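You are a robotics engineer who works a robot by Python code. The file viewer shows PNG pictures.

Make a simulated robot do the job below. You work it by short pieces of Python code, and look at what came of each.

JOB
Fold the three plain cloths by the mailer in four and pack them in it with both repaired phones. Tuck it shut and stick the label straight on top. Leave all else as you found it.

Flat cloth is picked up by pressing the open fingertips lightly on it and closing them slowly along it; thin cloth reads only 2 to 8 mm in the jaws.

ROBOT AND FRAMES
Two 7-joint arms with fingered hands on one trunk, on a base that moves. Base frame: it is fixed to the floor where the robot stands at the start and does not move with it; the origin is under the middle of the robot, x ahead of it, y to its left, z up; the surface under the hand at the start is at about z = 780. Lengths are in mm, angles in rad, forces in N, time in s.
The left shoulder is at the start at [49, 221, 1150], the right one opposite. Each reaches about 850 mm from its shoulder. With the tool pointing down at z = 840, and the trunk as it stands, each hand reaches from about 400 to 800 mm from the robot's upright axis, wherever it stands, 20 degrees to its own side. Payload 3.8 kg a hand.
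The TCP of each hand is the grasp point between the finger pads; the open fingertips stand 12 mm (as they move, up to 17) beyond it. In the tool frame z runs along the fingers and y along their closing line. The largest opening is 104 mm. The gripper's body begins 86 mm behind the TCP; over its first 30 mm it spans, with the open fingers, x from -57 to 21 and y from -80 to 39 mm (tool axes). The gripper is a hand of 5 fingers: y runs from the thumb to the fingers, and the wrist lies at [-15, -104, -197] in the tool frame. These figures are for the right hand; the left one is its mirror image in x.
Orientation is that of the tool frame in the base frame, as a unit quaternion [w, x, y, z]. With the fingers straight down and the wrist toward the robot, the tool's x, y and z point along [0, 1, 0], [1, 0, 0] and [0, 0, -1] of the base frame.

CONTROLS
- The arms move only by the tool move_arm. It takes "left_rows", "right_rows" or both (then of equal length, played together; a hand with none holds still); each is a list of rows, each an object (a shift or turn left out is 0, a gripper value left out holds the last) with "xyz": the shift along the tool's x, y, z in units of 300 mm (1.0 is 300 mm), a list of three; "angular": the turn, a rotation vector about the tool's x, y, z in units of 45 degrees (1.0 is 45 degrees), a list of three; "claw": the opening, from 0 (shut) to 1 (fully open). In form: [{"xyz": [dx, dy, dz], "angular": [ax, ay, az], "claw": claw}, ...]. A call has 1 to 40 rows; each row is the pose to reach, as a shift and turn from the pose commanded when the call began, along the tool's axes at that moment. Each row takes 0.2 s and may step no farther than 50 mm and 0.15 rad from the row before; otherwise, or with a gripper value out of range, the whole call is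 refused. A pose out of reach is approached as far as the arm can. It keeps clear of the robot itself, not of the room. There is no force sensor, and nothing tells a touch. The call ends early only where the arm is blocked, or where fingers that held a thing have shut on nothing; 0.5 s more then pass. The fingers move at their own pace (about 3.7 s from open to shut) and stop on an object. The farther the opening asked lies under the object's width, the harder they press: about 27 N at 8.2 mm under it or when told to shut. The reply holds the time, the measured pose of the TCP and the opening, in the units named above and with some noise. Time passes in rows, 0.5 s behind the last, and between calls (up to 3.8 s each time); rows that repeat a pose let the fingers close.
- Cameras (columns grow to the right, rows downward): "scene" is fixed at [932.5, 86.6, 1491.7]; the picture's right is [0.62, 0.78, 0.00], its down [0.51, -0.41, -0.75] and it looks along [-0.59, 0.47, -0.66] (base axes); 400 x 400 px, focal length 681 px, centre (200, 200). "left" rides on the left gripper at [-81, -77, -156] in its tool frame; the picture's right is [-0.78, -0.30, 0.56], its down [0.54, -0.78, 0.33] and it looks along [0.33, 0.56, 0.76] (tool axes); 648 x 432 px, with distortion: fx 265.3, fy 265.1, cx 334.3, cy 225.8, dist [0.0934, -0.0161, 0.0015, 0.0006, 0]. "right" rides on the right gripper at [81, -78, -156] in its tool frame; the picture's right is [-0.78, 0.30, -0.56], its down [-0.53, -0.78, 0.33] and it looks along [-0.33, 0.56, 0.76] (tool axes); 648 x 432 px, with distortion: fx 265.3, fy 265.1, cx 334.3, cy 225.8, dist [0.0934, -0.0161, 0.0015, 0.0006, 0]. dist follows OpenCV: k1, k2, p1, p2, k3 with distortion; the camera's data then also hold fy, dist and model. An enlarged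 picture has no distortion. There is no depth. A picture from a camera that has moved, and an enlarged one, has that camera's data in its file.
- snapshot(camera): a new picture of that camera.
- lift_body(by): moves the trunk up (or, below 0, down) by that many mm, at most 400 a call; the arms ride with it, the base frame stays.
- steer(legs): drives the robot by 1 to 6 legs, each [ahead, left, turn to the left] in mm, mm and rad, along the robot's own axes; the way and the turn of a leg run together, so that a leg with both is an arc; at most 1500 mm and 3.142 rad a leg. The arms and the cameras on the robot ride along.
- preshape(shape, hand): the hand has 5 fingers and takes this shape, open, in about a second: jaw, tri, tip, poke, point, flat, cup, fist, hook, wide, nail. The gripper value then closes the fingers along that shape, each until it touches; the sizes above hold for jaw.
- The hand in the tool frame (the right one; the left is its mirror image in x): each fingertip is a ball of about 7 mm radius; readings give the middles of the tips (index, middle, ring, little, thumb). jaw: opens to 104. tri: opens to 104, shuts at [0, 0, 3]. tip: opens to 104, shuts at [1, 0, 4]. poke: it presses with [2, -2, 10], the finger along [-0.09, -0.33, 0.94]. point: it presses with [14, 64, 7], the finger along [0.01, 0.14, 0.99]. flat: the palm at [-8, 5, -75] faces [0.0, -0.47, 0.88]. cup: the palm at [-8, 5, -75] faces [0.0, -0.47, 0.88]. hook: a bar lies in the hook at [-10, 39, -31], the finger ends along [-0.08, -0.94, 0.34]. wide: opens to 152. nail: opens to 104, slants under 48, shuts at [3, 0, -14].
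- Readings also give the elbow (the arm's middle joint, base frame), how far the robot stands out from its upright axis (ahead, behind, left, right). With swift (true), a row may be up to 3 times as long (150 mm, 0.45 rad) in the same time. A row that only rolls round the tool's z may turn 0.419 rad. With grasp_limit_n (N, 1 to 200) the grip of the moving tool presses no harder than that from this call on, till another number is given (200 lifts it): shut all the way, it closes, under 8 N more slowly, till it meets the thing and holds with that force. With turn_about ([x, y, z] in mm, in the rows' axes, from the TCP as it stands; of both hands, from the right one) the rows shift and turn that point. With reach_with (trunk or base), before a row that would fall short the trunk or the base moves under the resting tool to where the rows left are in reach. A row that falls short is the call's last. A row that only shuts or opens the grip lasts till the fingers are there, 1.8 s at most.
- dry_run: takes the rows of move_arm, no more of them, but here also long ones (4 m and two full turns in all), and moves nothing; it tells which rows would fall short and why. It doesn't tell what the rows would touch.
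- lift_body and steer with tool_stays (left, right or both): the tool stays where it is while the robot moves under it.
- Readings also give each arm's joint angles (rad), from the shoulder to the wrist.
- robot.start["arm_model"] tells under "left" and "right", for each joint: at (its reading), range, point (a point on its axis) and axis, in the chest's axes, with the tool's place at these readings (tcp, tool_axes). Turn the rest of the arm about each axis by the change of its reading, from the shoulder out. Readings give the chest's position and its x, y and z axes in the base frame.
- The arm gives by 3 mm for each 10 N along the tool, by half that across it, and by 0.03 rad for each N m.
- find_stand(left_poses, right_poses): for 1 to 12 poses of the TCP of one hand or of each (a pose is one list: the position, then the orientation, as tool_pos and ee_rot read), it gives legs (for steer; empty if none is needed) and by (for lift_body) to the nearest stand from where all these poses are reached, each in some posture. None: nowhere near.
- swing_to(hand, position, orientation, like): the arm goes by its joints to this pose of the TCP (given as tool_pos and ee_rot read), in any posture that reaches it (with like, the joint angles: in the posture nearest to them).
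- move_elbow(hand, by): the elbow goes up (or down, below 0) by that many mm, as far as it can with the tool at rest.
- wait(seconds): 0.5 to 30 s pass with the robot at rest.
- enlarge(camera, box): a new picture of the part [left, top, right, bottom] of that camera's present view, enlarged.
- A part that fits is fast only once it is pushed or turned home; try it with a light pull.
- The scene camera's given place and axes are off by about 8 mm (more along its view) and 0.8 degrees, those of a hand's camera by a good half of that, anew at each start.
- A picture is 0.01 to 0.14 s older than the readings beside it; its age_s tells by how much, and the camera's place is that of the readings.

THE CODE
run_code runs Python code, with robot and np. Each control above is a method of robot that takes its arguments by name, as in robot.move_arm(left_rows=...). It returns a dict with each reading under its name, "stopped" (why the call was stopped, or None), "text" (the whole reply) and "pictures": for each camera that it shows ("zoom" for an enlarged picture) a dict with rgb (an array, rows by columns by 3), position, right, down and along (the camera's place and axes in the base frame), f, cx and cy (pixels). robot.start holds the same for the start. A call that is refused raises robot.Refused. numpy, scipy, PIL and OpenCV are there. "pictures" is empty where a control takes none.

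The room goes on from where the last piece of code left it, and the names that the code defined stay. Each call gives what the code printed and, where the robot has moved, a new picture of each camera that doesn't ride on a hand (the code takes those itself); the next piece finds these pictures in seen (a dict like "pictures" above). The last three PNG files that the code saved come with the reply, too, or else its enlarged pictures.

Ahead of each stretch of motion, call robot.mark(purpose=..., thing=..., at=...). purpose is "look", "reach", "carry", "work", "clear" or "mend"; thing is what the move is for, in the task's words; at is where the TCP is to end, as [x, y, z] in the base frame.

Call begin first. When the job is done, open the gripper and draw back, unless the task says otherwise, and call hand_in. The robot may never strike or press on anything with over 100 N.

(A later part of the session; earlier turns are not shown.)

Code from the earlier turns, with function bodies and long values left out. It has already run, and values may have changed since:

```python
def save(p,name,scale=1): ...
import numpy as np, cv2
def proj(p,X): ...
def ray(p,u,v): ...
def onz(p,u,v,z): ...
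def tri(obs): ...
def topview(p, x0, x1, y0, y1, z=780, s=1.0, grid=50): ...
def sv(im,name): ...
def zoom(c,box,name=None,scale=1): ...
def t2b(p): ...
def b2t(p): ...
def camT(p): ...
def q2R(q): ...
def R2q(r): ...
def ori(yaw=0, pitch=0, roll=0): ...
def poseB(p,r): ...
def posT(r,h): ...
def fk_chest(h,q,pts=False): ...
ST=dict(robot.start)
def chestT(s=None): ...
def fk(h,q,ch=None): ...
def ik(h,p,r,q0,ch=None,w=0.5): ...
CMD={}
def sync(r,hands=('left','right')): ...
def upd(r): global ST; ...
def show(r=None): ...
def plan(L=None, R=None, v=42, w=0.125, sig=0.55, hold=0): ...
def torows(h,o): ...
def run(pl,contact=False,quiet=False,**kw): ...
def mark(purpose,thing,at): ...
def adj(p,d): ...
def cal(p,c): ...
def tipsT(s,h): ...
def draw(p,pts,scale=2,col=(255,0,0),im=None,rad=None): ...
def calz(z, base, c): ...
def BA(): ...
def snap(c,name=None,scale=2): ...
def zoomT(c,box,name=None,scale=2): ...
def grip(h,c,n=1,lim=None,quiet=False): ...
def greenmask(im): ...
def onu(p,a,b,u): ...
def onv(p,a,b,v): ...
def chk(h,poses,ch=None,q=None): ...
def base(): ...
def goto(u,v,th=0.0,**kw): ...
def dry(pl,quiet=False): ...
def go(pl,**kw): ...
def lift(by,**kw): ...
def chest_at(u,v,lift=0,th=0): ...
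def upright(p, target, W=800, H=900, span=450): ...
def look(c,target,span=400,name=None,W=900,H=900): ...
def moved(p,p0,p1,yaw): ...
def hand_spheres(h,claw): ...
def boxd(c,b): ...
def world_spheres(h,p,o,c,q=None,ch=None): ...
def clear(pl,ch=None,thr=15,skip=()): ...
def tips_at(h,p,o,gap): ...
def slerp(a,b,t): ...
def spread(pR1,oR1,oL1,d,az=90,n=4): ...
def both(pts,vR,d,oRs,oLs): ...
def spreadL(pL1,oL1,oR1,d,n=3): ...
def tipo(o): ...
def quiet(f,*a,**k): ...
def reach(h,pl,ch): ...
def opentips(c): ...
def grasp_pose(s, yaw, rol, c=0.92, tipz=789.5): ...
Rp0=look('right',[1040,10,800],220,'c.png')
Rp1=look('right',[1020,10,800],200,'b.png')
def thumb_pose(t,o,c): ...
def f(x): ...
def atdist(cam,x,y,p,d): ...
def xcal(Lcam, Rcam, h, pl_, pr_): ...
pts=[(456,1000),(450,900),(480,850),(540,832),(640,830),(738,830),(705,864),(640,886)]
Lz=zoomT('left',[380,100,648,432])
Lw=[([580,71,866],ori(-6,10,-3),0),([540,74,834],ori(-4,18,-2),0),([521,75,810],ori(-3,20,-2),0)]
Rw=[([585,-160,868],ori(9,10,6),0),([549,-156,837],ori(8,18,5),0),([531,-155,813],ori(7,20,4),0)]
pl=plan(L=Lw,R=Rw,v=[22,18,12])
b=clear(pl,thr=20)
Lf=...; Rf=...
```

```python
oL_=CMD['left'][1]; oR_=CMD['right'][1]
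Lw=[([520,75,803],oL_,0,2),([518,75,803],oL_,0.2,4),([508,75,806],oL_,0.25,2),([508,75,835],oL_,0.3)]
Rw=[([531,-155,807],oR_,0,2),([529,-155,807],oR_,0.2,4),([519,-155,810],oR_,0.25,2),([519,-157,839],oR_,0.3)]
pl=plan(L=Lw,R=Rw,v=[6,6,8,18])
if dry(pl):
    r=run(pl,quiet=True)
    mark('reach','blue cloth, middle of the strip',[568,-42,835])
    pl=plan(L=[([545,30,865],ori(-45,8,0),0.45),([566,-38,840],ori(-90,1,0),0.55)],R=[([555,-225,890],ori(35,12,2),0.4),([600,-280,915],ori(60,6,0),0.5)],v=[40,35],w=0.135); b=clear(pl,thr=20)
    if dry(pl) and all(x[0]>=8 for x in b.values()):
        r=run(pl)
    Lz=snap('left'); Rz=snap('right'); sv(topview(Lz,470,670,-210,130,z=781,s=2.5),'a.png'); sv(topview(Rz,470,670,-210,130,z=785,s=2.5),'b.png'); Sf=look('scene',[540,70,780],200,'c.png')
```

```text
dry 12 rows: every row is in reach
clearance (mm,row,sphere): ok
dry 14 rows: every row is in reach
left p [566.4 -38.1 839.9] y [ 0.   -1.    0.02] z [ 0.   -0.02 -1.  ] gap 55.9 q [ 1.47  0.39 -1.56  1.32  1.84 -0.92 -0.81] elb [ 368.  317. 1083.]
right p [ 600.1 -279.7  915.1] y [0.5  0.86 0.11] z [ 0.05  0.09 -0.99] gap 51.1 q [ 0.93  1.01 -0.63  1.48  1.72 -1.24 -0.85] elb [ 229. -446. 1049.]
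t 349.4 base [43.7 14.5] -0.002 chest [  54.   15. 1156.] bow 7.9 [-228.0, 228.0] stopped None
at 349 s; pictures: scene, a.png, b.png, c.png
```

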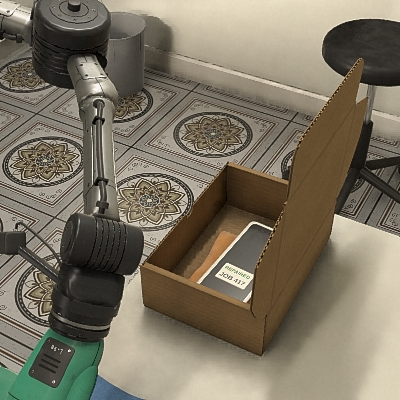

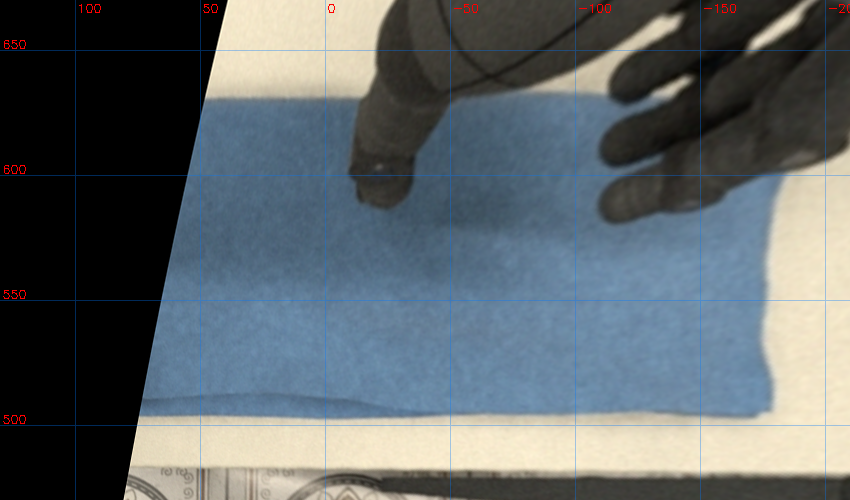

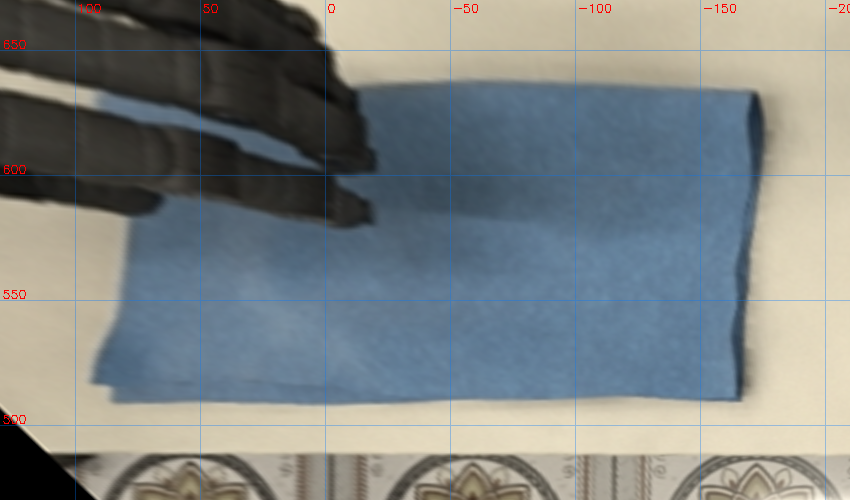

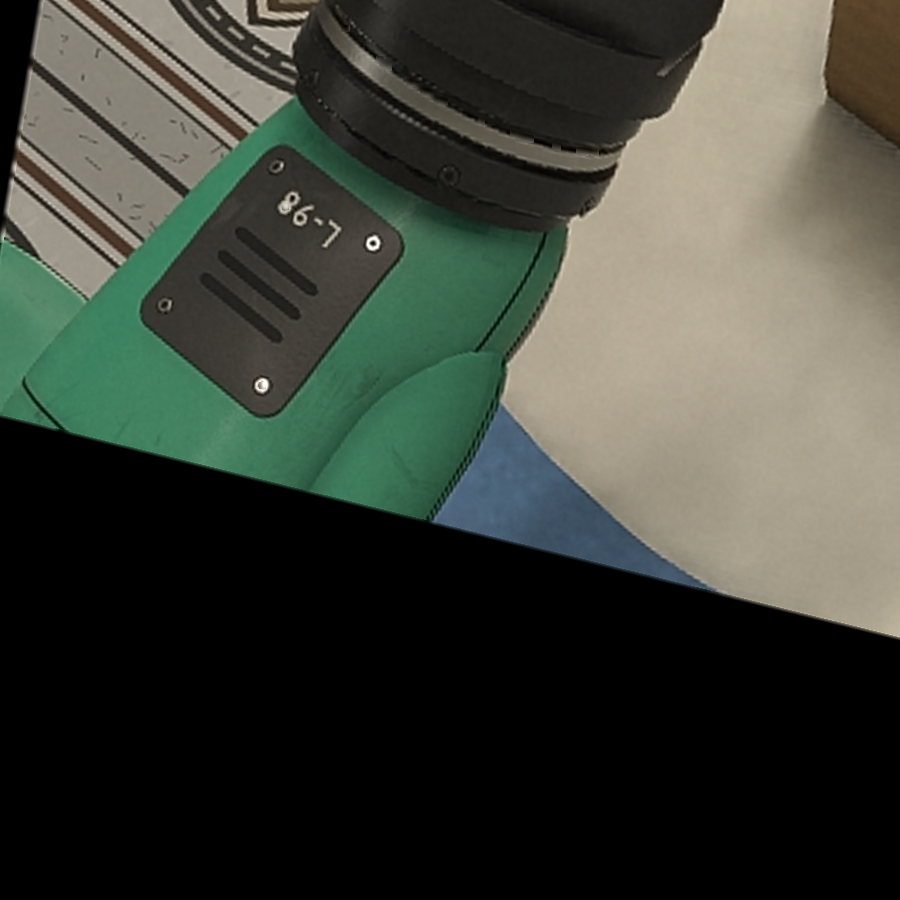

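```python
pl=plan(L=[([565.5,-48,798],ori(-90,1,0),0.52),([565.5,-48,787.3],None,None,2)],v=[25,8])
r=go(pl,contact=True,quiet=True); print(posT(ST,'left')[0],tipsT(ST,'left').round(1))
mark('work','fold blue cloth a second time',[565,-48,788])
p,o=CMD['left']
pl={'left':[(p,o,max(0,0.52-0.052*(i+1))) for i in range(10)]+[(p,o,0.0)]*3}
r=run(pl,contact=True,grasp_limit_n=16)
R2=look('right',[565,-48,790],260,'a.png'); L2=look('left',[565,-48,790],260,'b.png')
```

```text
left off by [ 0.2 -0.5  3.3] 0.004
[565.7  -48.55 790.6 ] [[559.2 -83.2 787. ]
 [577.1 -82.9 787.3]
 [593.4 -83.3 789.8]
 [608.8 -85.9 802.9]
 [565.8 -12.8 787.5]]
left off by [ 0.3 -0.6  3.2] 0.004
left p [565.8 -48.6 790.5] y [ 0.   -1.    0.02] z [ 0.   -0.02 -1.  ] gap 10.7 q [ 1.39  0.32 -1.59  1.22  1.83 -0.87 -0.87] elb [ 366.  298. 1061.]
right p [ 599.7 -279.9  915.4] y [0.5  0.86 0.11] z [ 0.05  0.09 -0.99] gap 51.1 q [ 0.93  1.01 -0.63  1.48  1.72 -1.24 -0.85] elb [ 229. -445. 1050.]
t 355.2 base [43.7 14.5] -0.002 chest [  53.   14. 1156.] bow 7.8 [-228.0, 228.0] stopped None
at 355 s; pictures: scene, a.png, b.png
```

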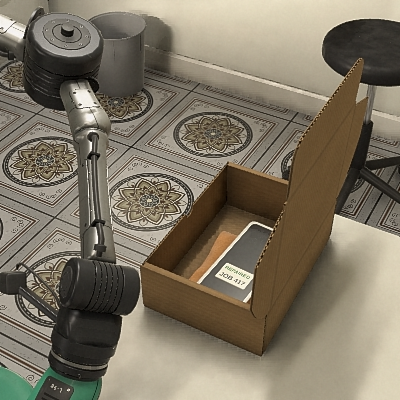

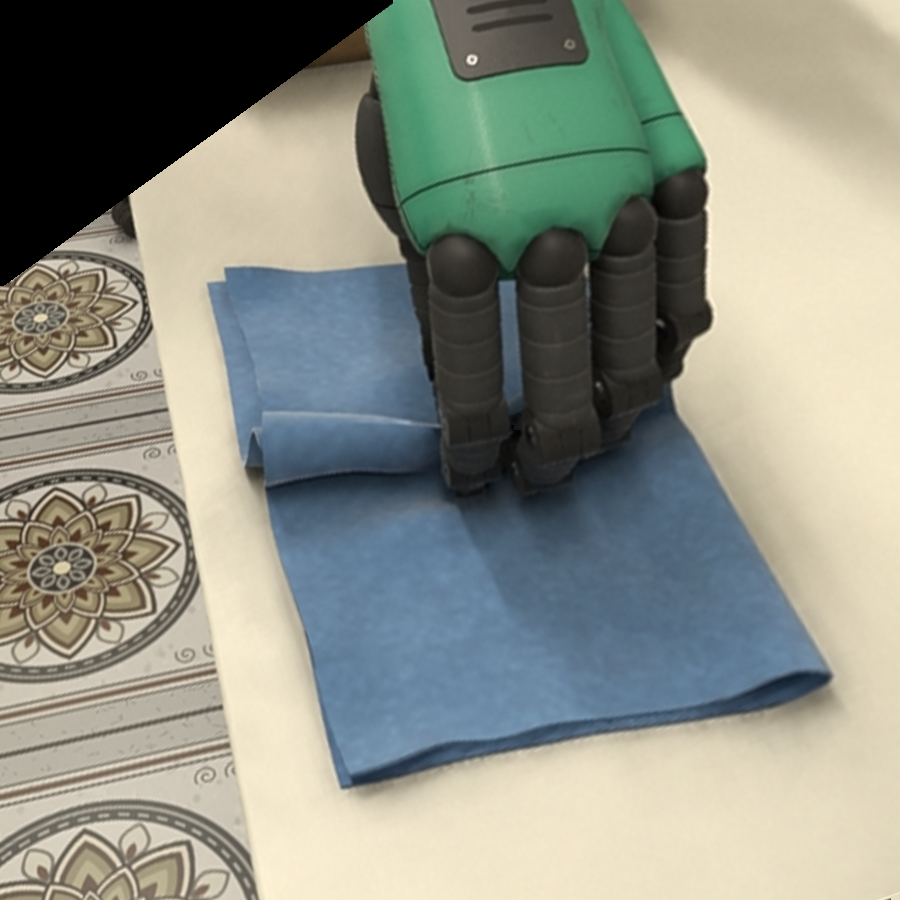

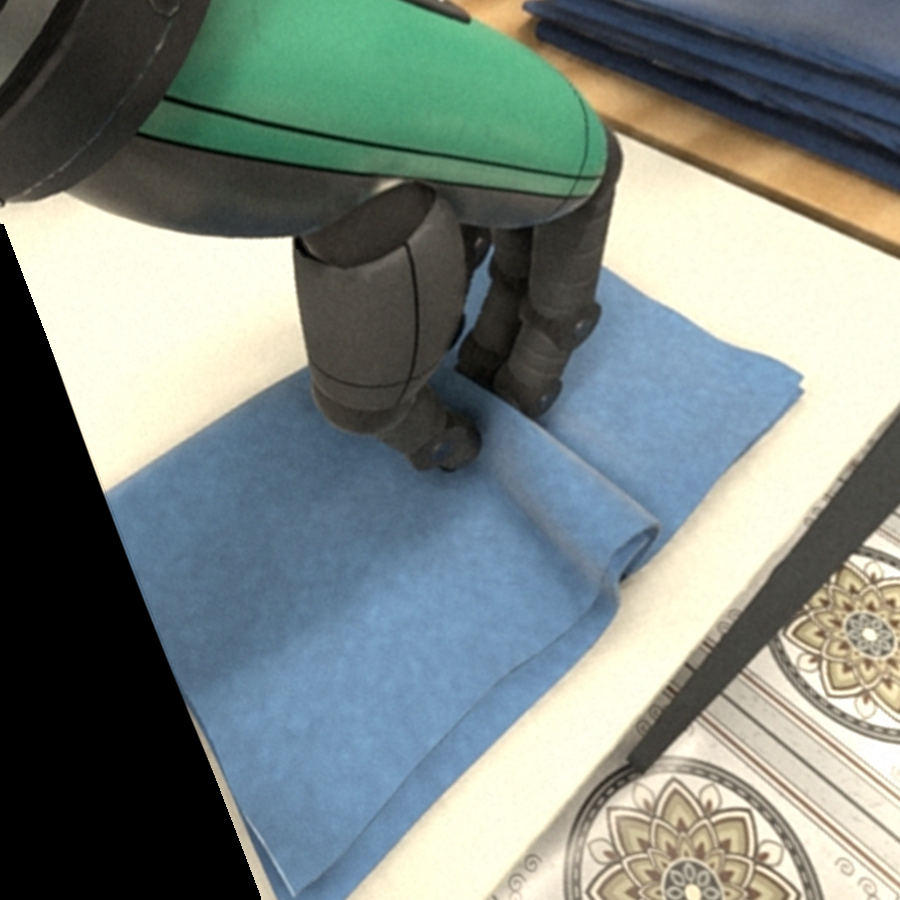

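```python
pl=plan(L=[([565,-48,805],ori(-90,1,0),0),([568,-48,880],ori(-90,0,0),0),([585,-25,940],ori(-90,0,0),0)],v=[10,25,30])
r=go(pl); R3=look('right',[585,-25,865],300,'a.png'); L3=look('left',[585,-25,865],300,'b.png')
print('purple corner',tri([(Rp0,471,517),(Rp1,495,466)]),'flat',tri([(Rp0,458,566),(Rp1,457,524)]))
```

```text
left p [585.1 -25.  940.8] y [ 0. -1. -0.] z [-0.01  0.   -1.  ] gap 9.6 q [ 1.64  0.39 -1.5   1.3   1.93 -1.11 -0.76] elb [ 375.  319. 1133.]
right p [ 600.2 -280.1  915.1] y [0.5  0.86 0.11] z [ 0.05  0.09 -0.99] gap 51.1 q [ 0.93  1.02 -0.63  1.48  1.72 -1.24 -0.85] elb [ 229. -446. 1049.]
t 357.5 base [43.7 14.5] -0.002 chest [  54.   15. 1155.] bow 7.9 [-228.0, 228.0] stopped None
purple corner (array([1003.7 ,    9.18,  799.02]), array([1.88, 1.88])) flat (array([1015.82,   10.65,  781.74]), array([1.91, 1.91]))
at 359 s; pictures: scene, a.png, b.png
```

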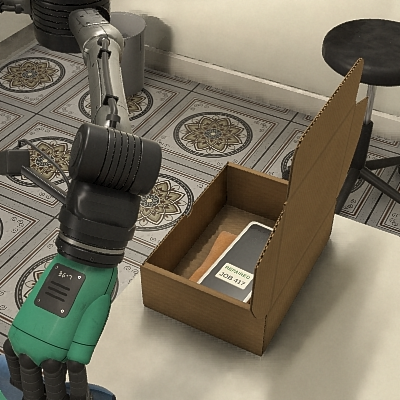

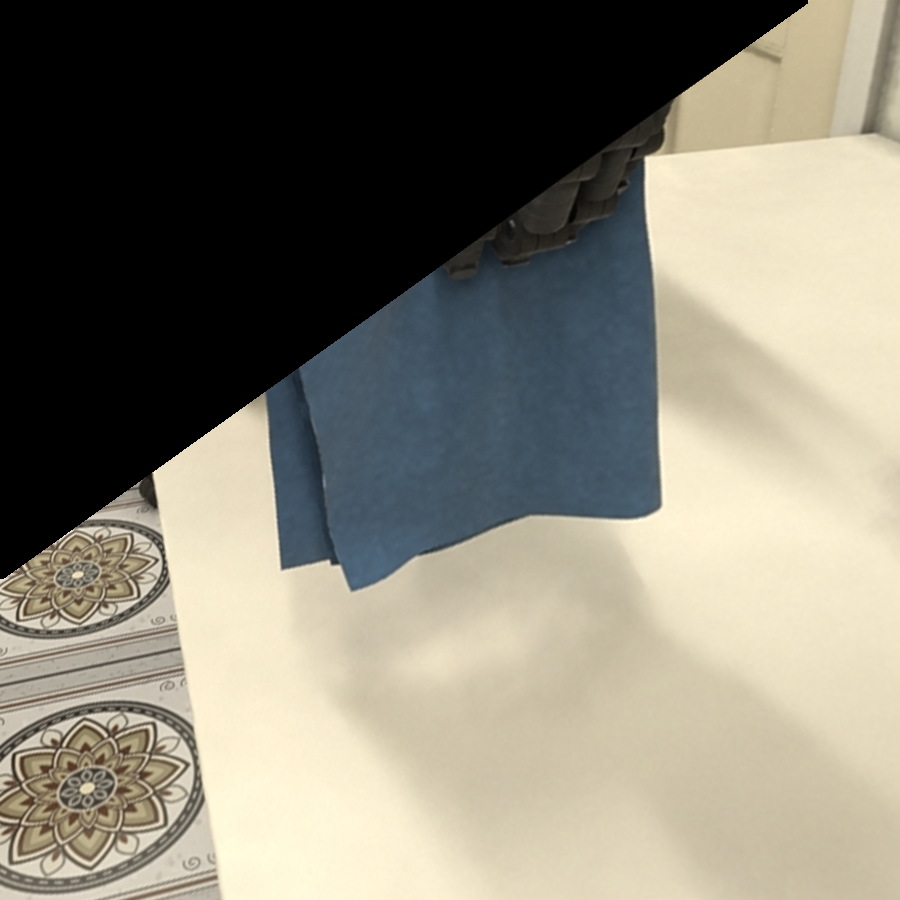

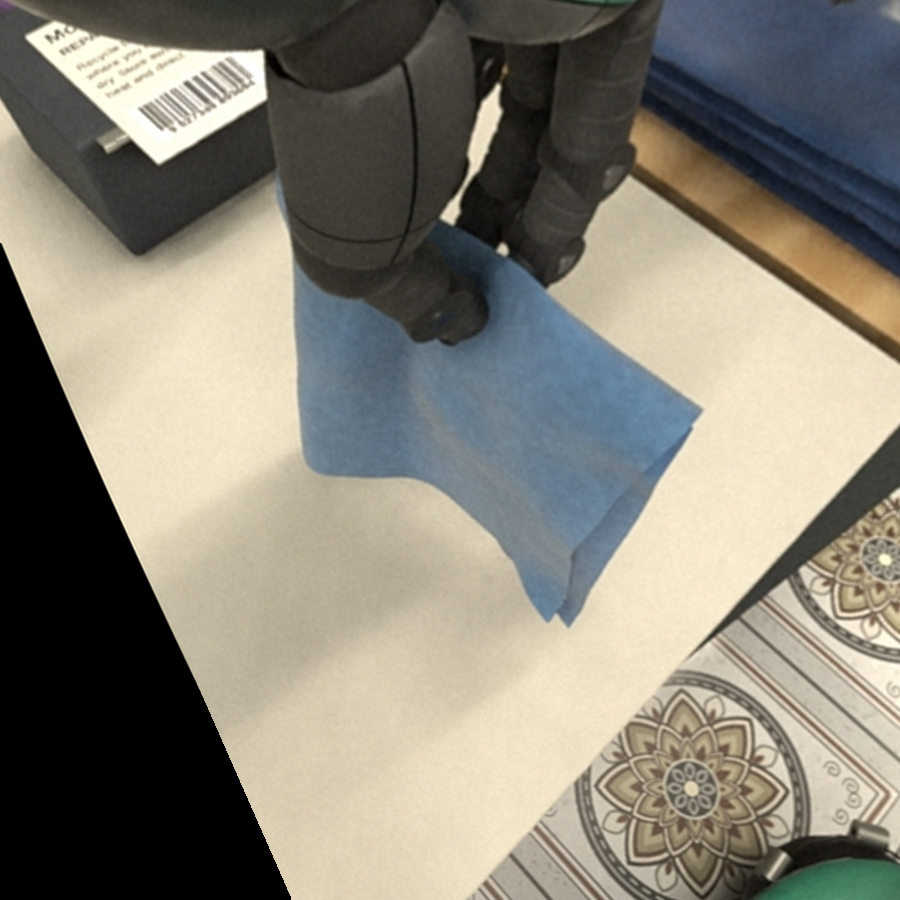

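```python
mark('carry','blue cloth',[615,372,836])
goto(202,110,0,tool_stays='left')
wp=[([603,70,942],ori(-90,0,3),0),([615,190,915],ori(-90,5,3),0),([615,258,888],ori(-90,15,3),0),([615,305,864],ori(-90,18,2),0),([615,340,848],ori(-90,18,1),0),([615,368,841],ori(-90,16,0),0)]
pl=plan(L=wp,v=[42,34,24,20,16,12]); b=clear(pl,thr=20)
if dry(pl) and all(x[0]>=8 for x in b.values()):
    r=run(pl); S1=look('scene',[616,300,820],330,'a.png'); L5=look('left',[616,310,825],330,'b.png')
```

```text
left p [586.6 -22.8 940.2] y [ 0. -1. -0.] z [-0.  0. -1.] gap 9.6 q [ 1.72  0.35 -1.62  1.81  1.65 -0.88 -0.13] elb [ 538.  404. 1153.]
right p [ 761.  -181.1  915.3] y [0.49 0.86 0.11] z [ 0.05  0.09 -0.99] gap 51.1 q [ 0.93  1.01 -0.63  1.48  1.72 -1.24 -0.85] elb [ 391. -348. 1049.]
t 363.4 base [202.  112.3] 0.003 chest [ 213.  111. 1156.] bow 7.8 [-229.0, 228.0] stopped None
clearance (mm,row,sphere): {('left', 'flapL'): (14, 17, 25)}
dry 19 rows: every row is in reach
left p [614.9 368.1 840.4] y [ 0.   -0.96  0.28] z [ 0.   -0.28 -0.96] gap 6.7 q [ 1.23  1.36 -1.46  1.73  2.42 -1.06 -1.62] elb [ 332.  612. 1113.]
right p [ 761.1 -180.8  915.2] y [0.49 0.86 0.11] z [ 0.05  0.09 -0.99] gap 51.1 q [ 0.93  1.01 -0.63  1.48  1.72 -1.24 -0.85] elb [ 391. -348. 1049.]
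t 367.9 base [201.9 112.3] 0.003 chest [ 213.  111. 1156.] bow 7.9 [-229.0, 228.0] stopped None
at 368 s; pictures: scene, a.png, b.png
```

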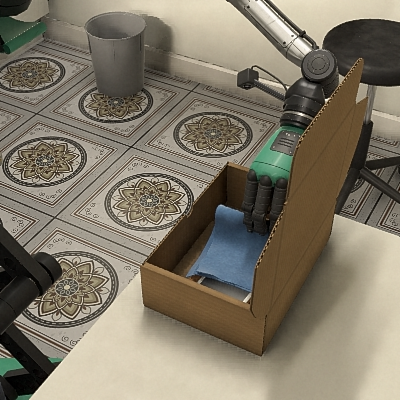

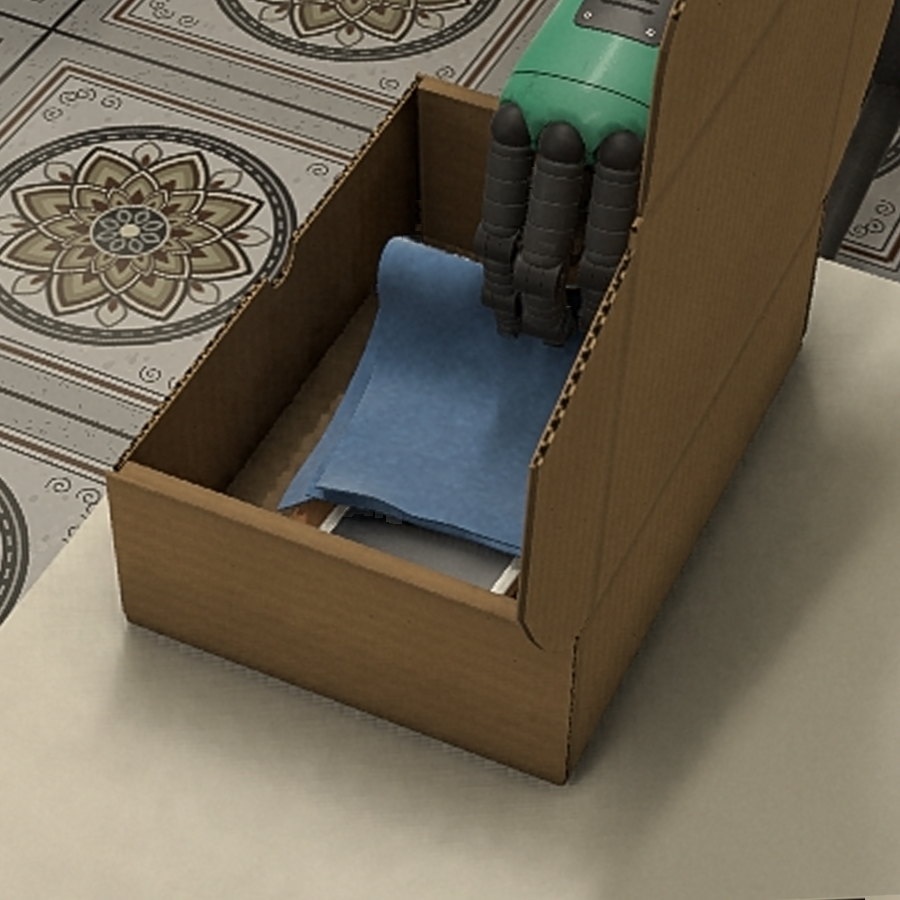

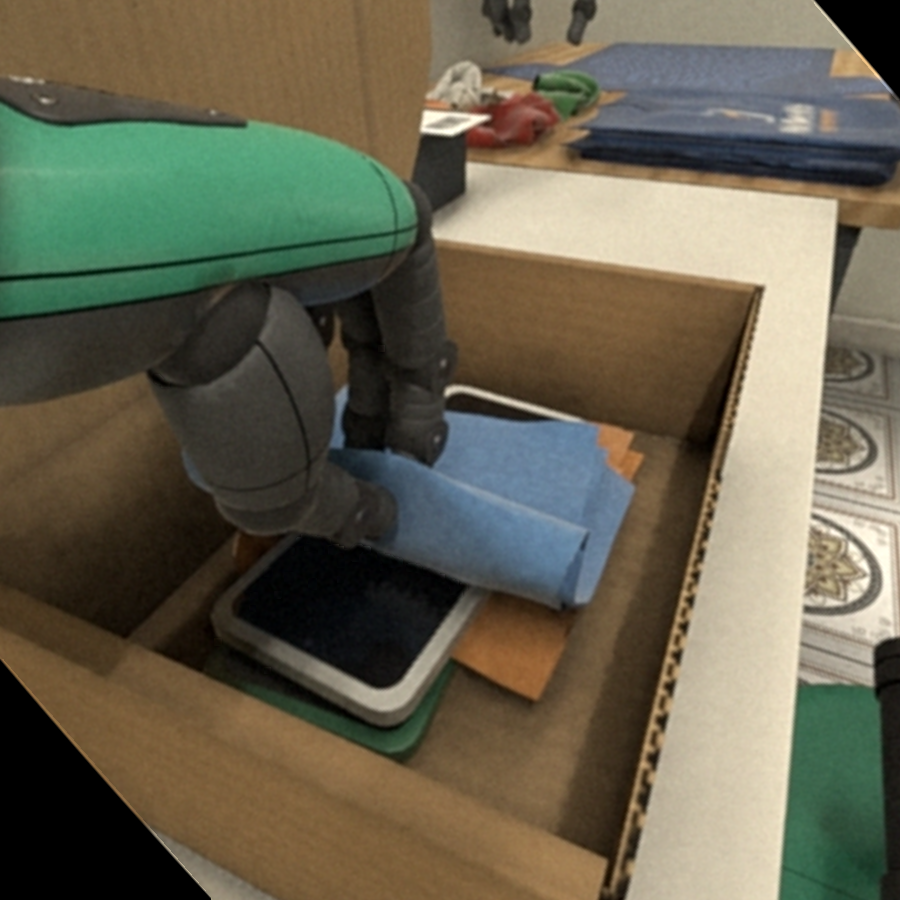

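```python
pl=plan(L=[([615,369,836],ori(-90,16,0),0,1)],v=8); r=go(pl,quiet=True)
mark('clear','blue cloth',[600,345,925])
pl=plan(L=[([615,372,836],None,0.2,4),([615,384,842],ori(-90,12,0),0.22,2),([614,388,856],ori(-90,10,0),0.25,2),([610,372,895],ori(-88,8,2),0.3),([600,345,925],ori(-80,5,3),0.35)],v=[8,8,10,25,35]); b=clear(pl,thr=20)
if dry(pl) and all(x[0]>=4 for x in b.values()):
    r=run(pl)
    S1=look('scene',[616,300,820],330,'a.png'); L5=look('left',[616,310,825],330,'b.png')
    Lz=zoomT('left',[230,120,500,400]); sv(topview(Lz,510,720,200,460,z=820,s=3.5),'c.png')
```

```text
clearance (mm,row,sphere): {('left', 'flapL'): (14, 0, 25), ('left', 'wallL'): (13, 4, 18)}
dry 13 rows: every row is in reach
left p [599.  345.1 924.8] y [ 0.17 -0.98  0.09] z [ 0.07 -0.08 -0.99] gap 35.1 q [ 1.37  1.52 -1.34  2.11  2.08 -0.99 -1.03] elb [ 296.  623. 1143.]
right p [ 761.2 -180.8  915.1] y [0.49 0.86 0.11] z [ 0.05  0.09 -0.99] gap 51.1 q [ 0.93  1.01 -0.63  1.48  1.72 -1.24 -0.85] elb [ 391. -348. 1049.]
t 372.5 base [201.9 112.3] 0.003 chest [ 213.  111. 1156.] bow 7.9 [-229.0, 228.0] stopped None
at 373 s; pictures: scene, a.png, b.png, c.png
```

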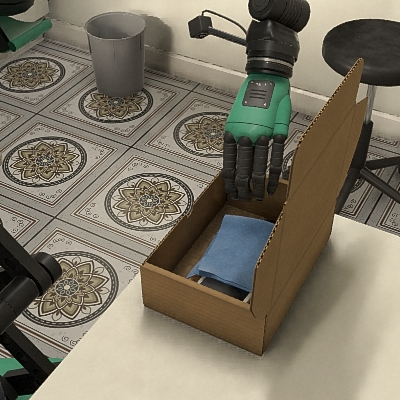

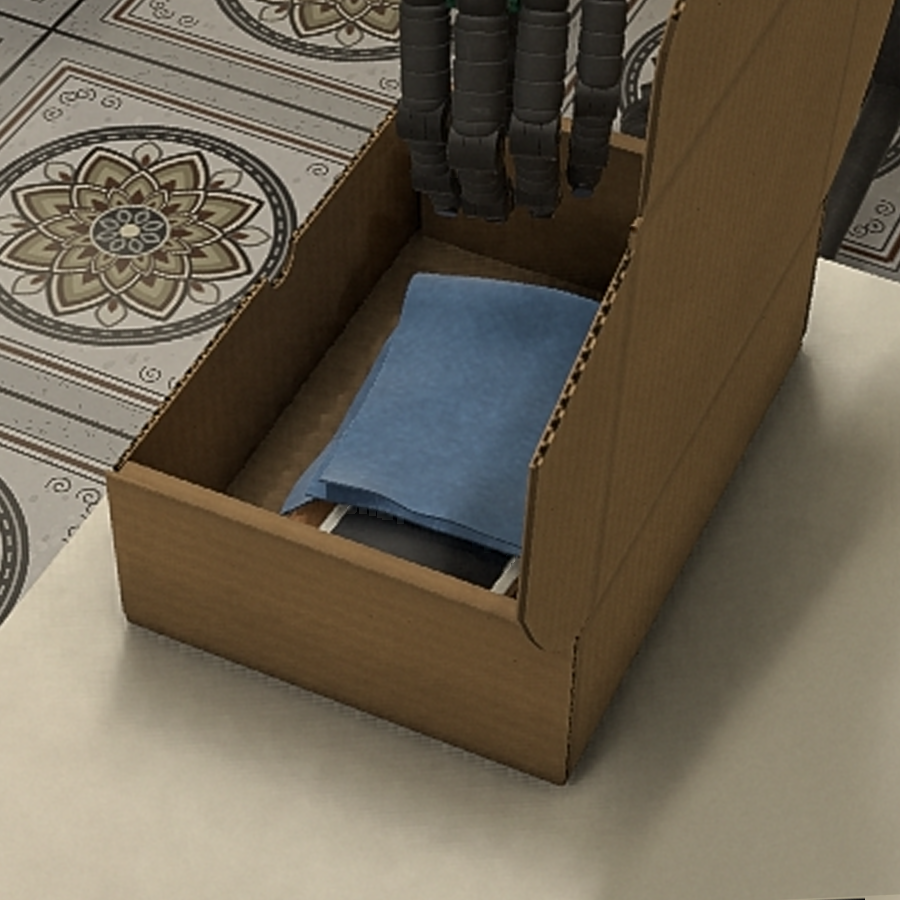

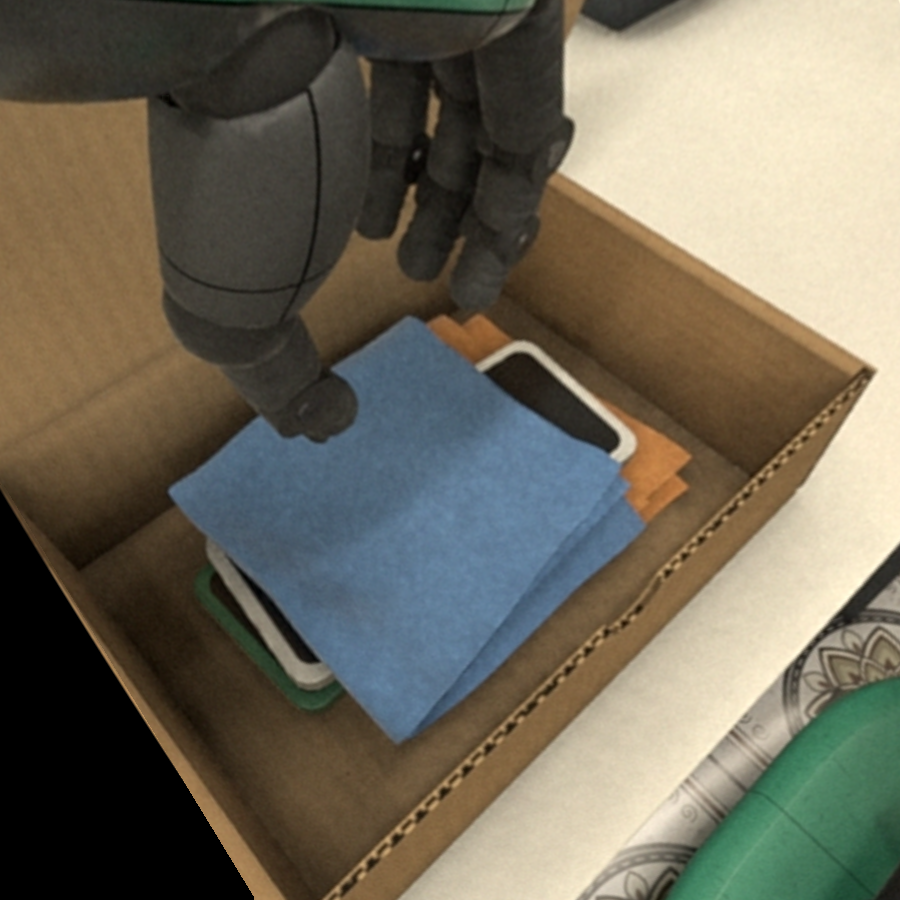

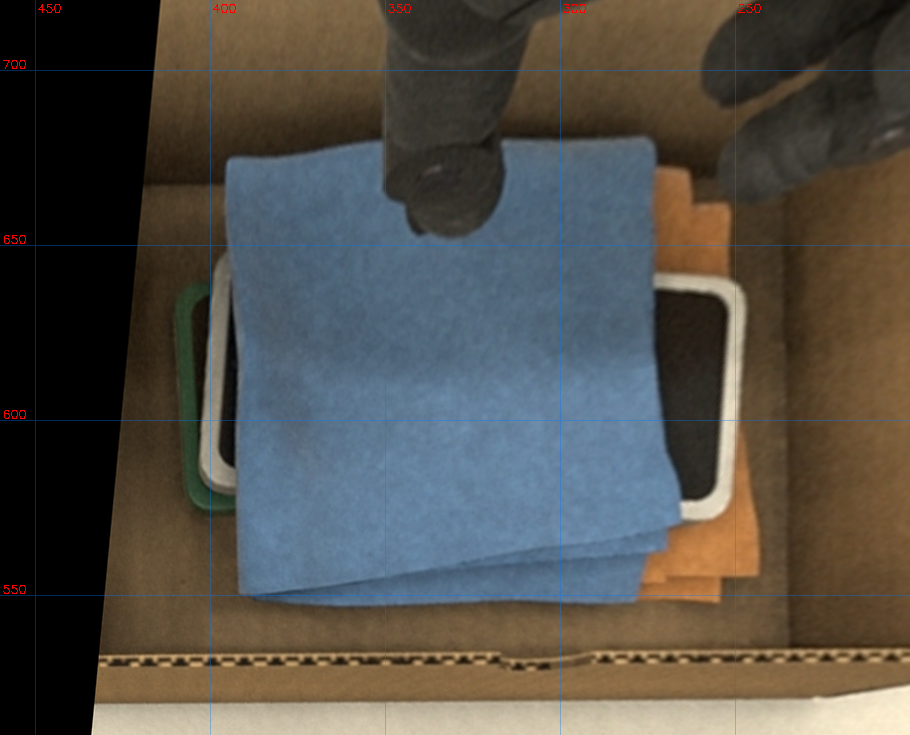

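```python
mark('reach','purple cloth',[1010,15,815])
lift(-100,tool_stays='both')
wp=[([830,-90,935],ori(32,14,0),0.5),([925,-25,920],ori(5,26,0),0.5),([965,28,880],ori(-16,36,0),0.5),([972,32,850],ori(-20,40,0),0.5)]
pl=plan(R=wp,v=[45,42,32,20]); b=clear(pl,thr=25)
if dry(pl) and all(x[0]>=12 for x in b.values()):
    r=run(pl); Rp2=look('right',[1015,12,805],180,'a.png'); snap('right','b.png')
```

```text
left p [599.3 345.  925.5] y [ 0.17 -0.98  0.09] z [ 0.07 -0.08 -0.99] gap 35.1 q [ 1.67  1.63 -1.15  2.22  2.23 -1.21 -0.85] elb [ 303.  625. 1048.]
right p [ 760.8 -180.7  916.1] y [0.49 0.86 0.11] z [ 0.05  0.09 -0.99] gap 51.1 q [ 1.16  1.11 -0.5   1.66  1.78 -1.42 -0.65] elb [ 419. -365.  968.]
t 374.8 base [201.9 112.2] 0.003 chest [ 254.  111. 1048.] bow 16.0 [-129.0, 328.0] stopped None
clearance (mm,row,sphere): {('right', 'flapR'): (24, 14, 25), ('right', 'printer'): (15, 10, 16)}
dry 15 rows: every row is in reach
left p [599.5 345.  924.8] y [ 0.17 -0.98  0.09] z [ 0.06 -0.08 -0.99] gap 35.1 q [ 1.67  1.63 -1.15  2.22  2.23 -1.21 -0.85] elb [ 304.  626. 1046.]
right p [972.2  32.1 849.3] y [ 0.72 -0.26  0.64] z [ 0.6  -0.22 -0.77] gap 51.1 q [ 1.28  0.21 -1.03  1.31 -0.36 -1.28  1.3 ] elb [ 545. -146.  891.]
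t 378.2 base [201.9 112.3] 0.003 chest [ 254.  112. 1047.] bow 16.1 [-129.0, 328.0] stopped None
at 378 s; pictures: scene, a.png, b.png
```

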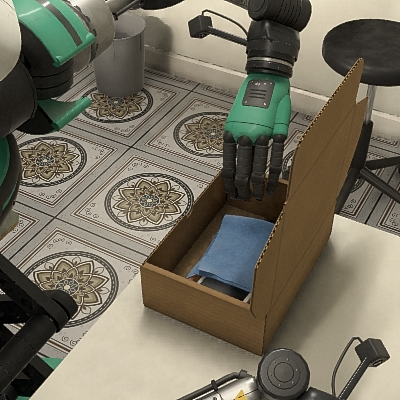

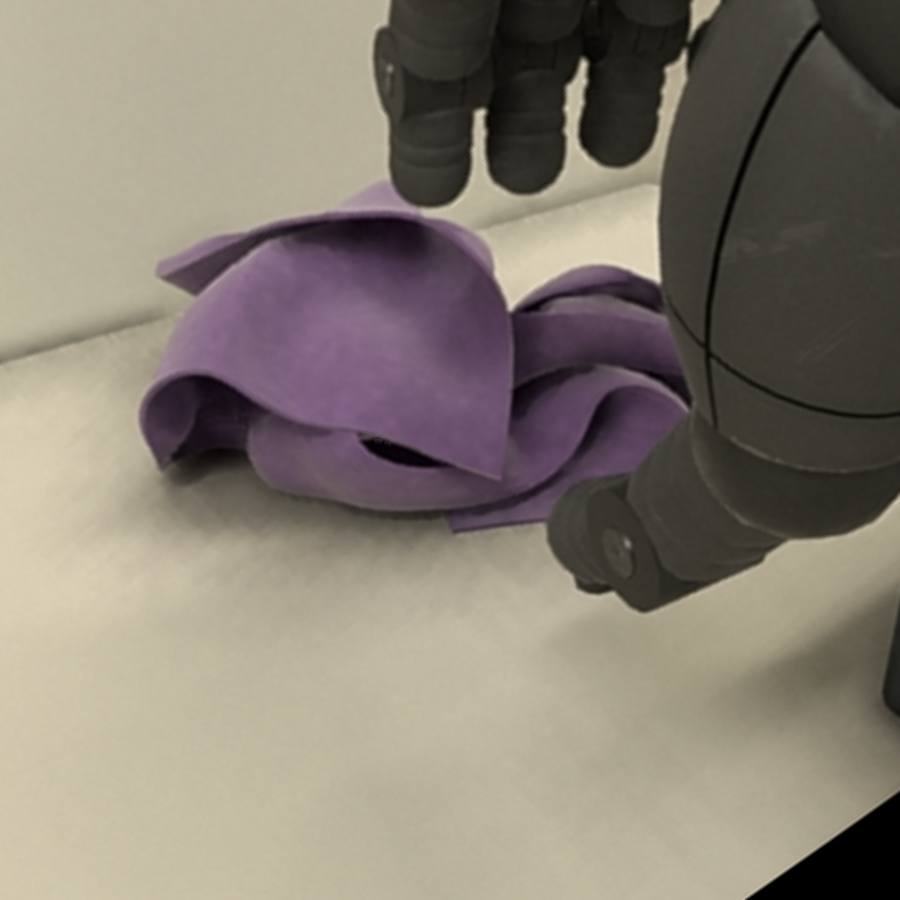

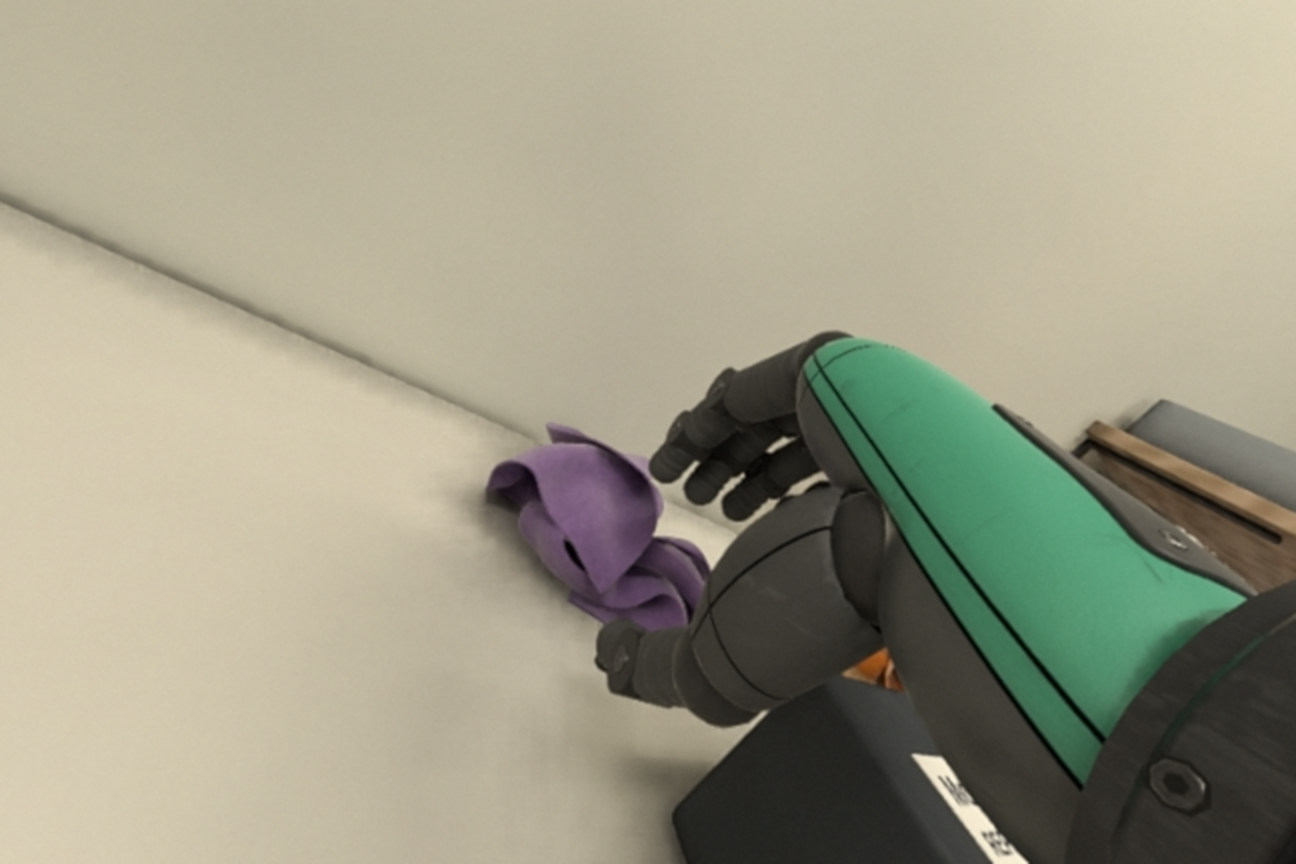

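```python
print('corner',tri([(Rp0,471,517),(Rp1,495,466),(Rp2,500,480)]),tri([(Rp0,471,517),(Rp2,500,480)]),tri([(Rp1,495,466),(Rp2,500,480)]))
print('flat',tri([(Rp0,458,566),(Rp1,457,524),(Rp2,454,531)]),onz(Rp2,454,531,783.5).round(1))
print('left edge at roll',tri([(Rp0,384,457),(Rp2,360,434)]))
print('right edge',tri([(Rp0,541,385),(Rp1,521,340),(Rp2,514,330)]))
print('roll bottom',[onz(Rp2,x,y,786).round() for x,y in[(400,510),(480,505)]])
print(tipsT(ST,'right').round(1))
```

```text
corner (array([1004.35,    8.63,  799.5 ]), array([2.64, 1.17, 1.57])) (array([1004.38,    8.43,  798.8 ]), array([2.09, 2.09])) (array([1004.53,    8.56,  800.88]), array([0.4, 0.4]))
flat (array([1016.54,    9.98,  782.3 ]), array([2.82, 1.08, 1.89])) [1017.5    8.6  783.5]
left edge at roll (array([1025.86,   26.41,  806.6 ]), array([2.51, 2.51]))
right edge (array([1019.01,   -8.91,  823.09]), array([0.24, 0.56, 0.79]))
roll bottom [array([1029.,   14.,  786.]), array([1019.,    0.,  786.])]
[[999.9  28.2 867.4]
 [994.9  11.8 867.4]
 [987.8  -1.9 871.2]
 [977.  -14.8 882.2]
 [949.1  40.8 825.2]]
at 378 s; pictures: none, as the robot has not moved
```

```python
oP=ori(-28,40,0); off=np.array([2,2.5,1.5])
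wp=[(thumb_pose([982,4,803]-off,oP,0.68),oP,0.68),(thumb_pose([998,-4,798.5]-off,oP,0.68),oP,0.68,2),(thumb_pose([1010,-2,798.5]-off,oP,0.68),oP,0.68,2)]
pl=plan(R=wp,v=[16,10,8]); b=clear(pl,thr=20)
if dry(pl) and all(x[0]>=3 for x in b.values()):
    r=run(pl); Rp3=look('right',[1015,5,805],150,'a.png'); print(tipsT(ST,'right').round(1)); snap('right','b.png')
```

```text
clearance (mm,row,sphere): {('right', 'printer'): (9, 6, 24)}
dry 10 rows: every row is in reach
left p [599.5 345.  924.7] y [ 0.17 -0.98  0.09] z [ 0.06 -0.08 -0.99] gap 35.1 q [ 1.67  1.63 -1.15  2.22  2.23 -1.21 -0.85] elb [ 304.  626. 1046.]
right p [1036.5  -19.4  826.5] y [ 0.67 -0.36  0.65] z [ 0.57 -0.3  -0.76] gap 69.9 q [ 1.39  0.06 -1.    0.81 -0.43 -1.11  1.43] elb [ 562. -103.  920.]
t 380.5 base [201.9 112.3] 0.003 chest [ 254.  112. 1047.] bow 16.1 [-129.0, 328.0] stopped None
[[1070.   -30.   851. ]
 [1063.1  -45.5  851.3]
 [1052.6  -59.2  852.1]
 [1038.   -69.1  864.9]
 [1009.9   -4.9  796.4]]
at 381 s; pictures: scene, a.png, b.png
```

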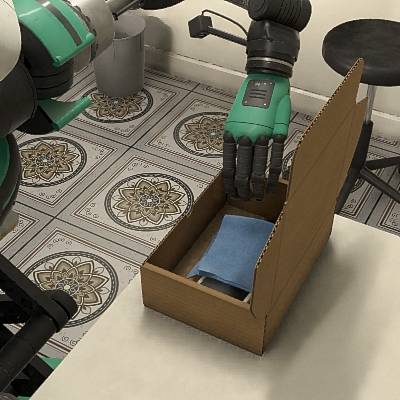

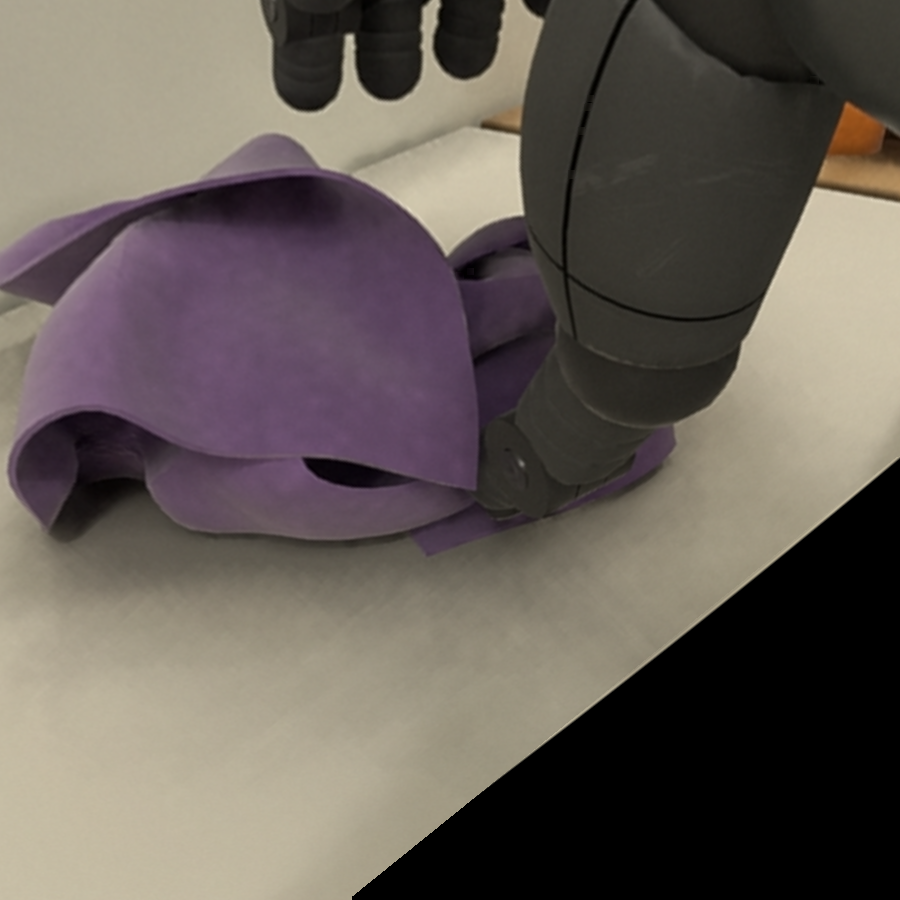

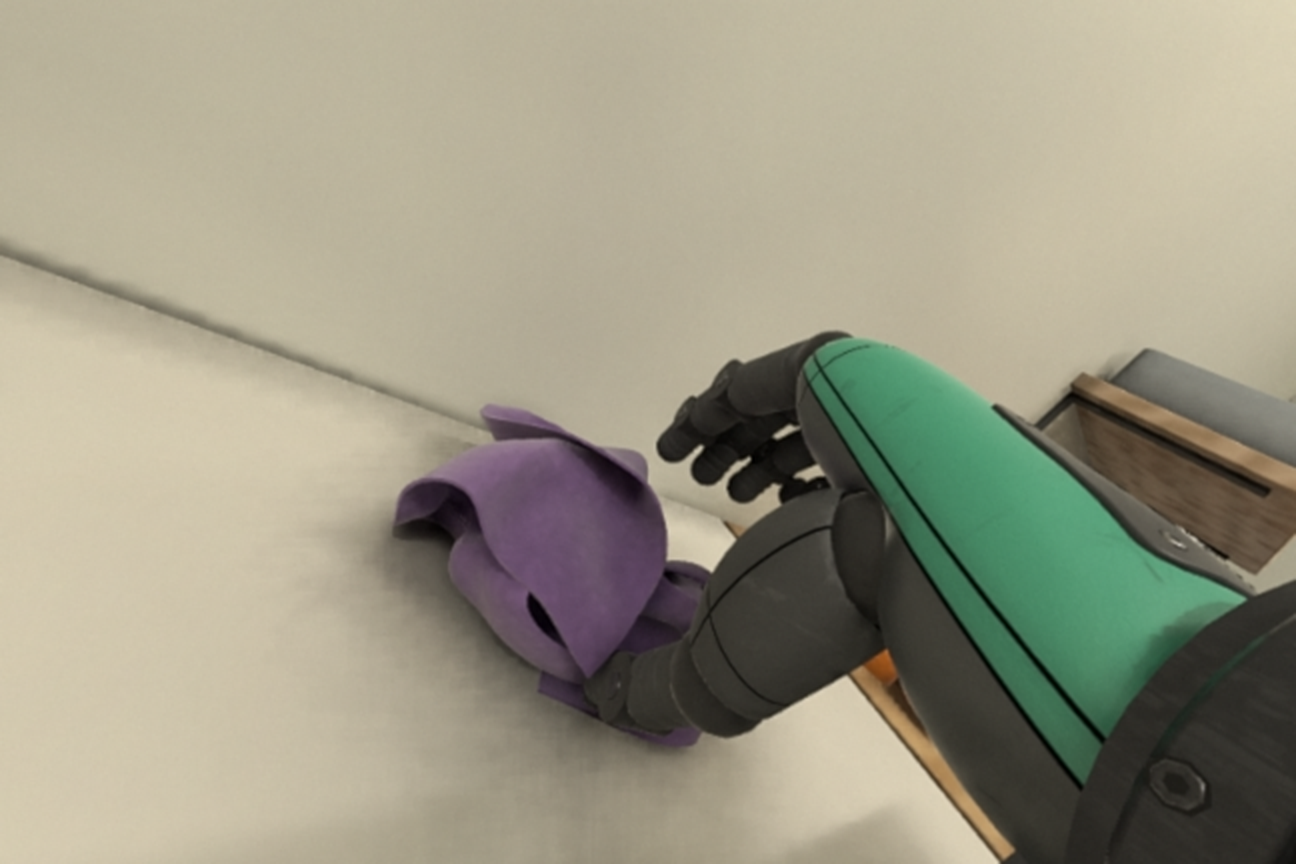

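```python
wp=[(thumb_pose([1015,6,802]-off,oP,0.62),oP,0.62,2),(thumb_pose([1014,9,812]-off,oP,0.45),oP,0.45,3),(thumb_pose([1011,10,820]-off,oP,0.28),oP,0.28,3)]
pl=plan(R=wp,v=8); b=clear(pl,thr=20)
if dry(pl) and all(x[0]>=3 for x in b.values()):
    r=run(pl); Rp4=look('right',[1012,8,820],130,'a.png'); print(tipsT(ST,'right').round(1))
```

```text
clearance (mm,row,sphere): {('right', 'printer'): (10, 0, 24)}
dry 10 rows: every row is in reach
left p [599.6 345.  924.7] y [ 0.17 -0.98  0.09] z [ 0.06 -0.08 -0.99] gap 35.1 q [ 1.67  1.63 -1.15  2.22  2.23 -1.21 -0.85] elb [ 304.  626. 1047.]
right p [1023.6    0.2  834.4] y [ 0.67 -0.36  0.65] z [ 0.57 -0.3  -0.76] gap 24.4 q [ 1.39  0.06 -1.03  0.88 -0.41 -1.18  1.42] elb [ 561. -103.  920.]
t 383.5 base [201.9 112.3] 0.003 chest [ 254.  111. 1048.] bow 16.0 [-129.0, 328.0] stopped None
[[1043.1   -3.5  845. ]
 [1034.7  -18.   845.1]
 [1025.4  -31.8  847.6]
 [1012.3  -42.7  858.4]
 [1010.5    6.3  818.8]]
at 384 s; pictures: scene, a.png
```

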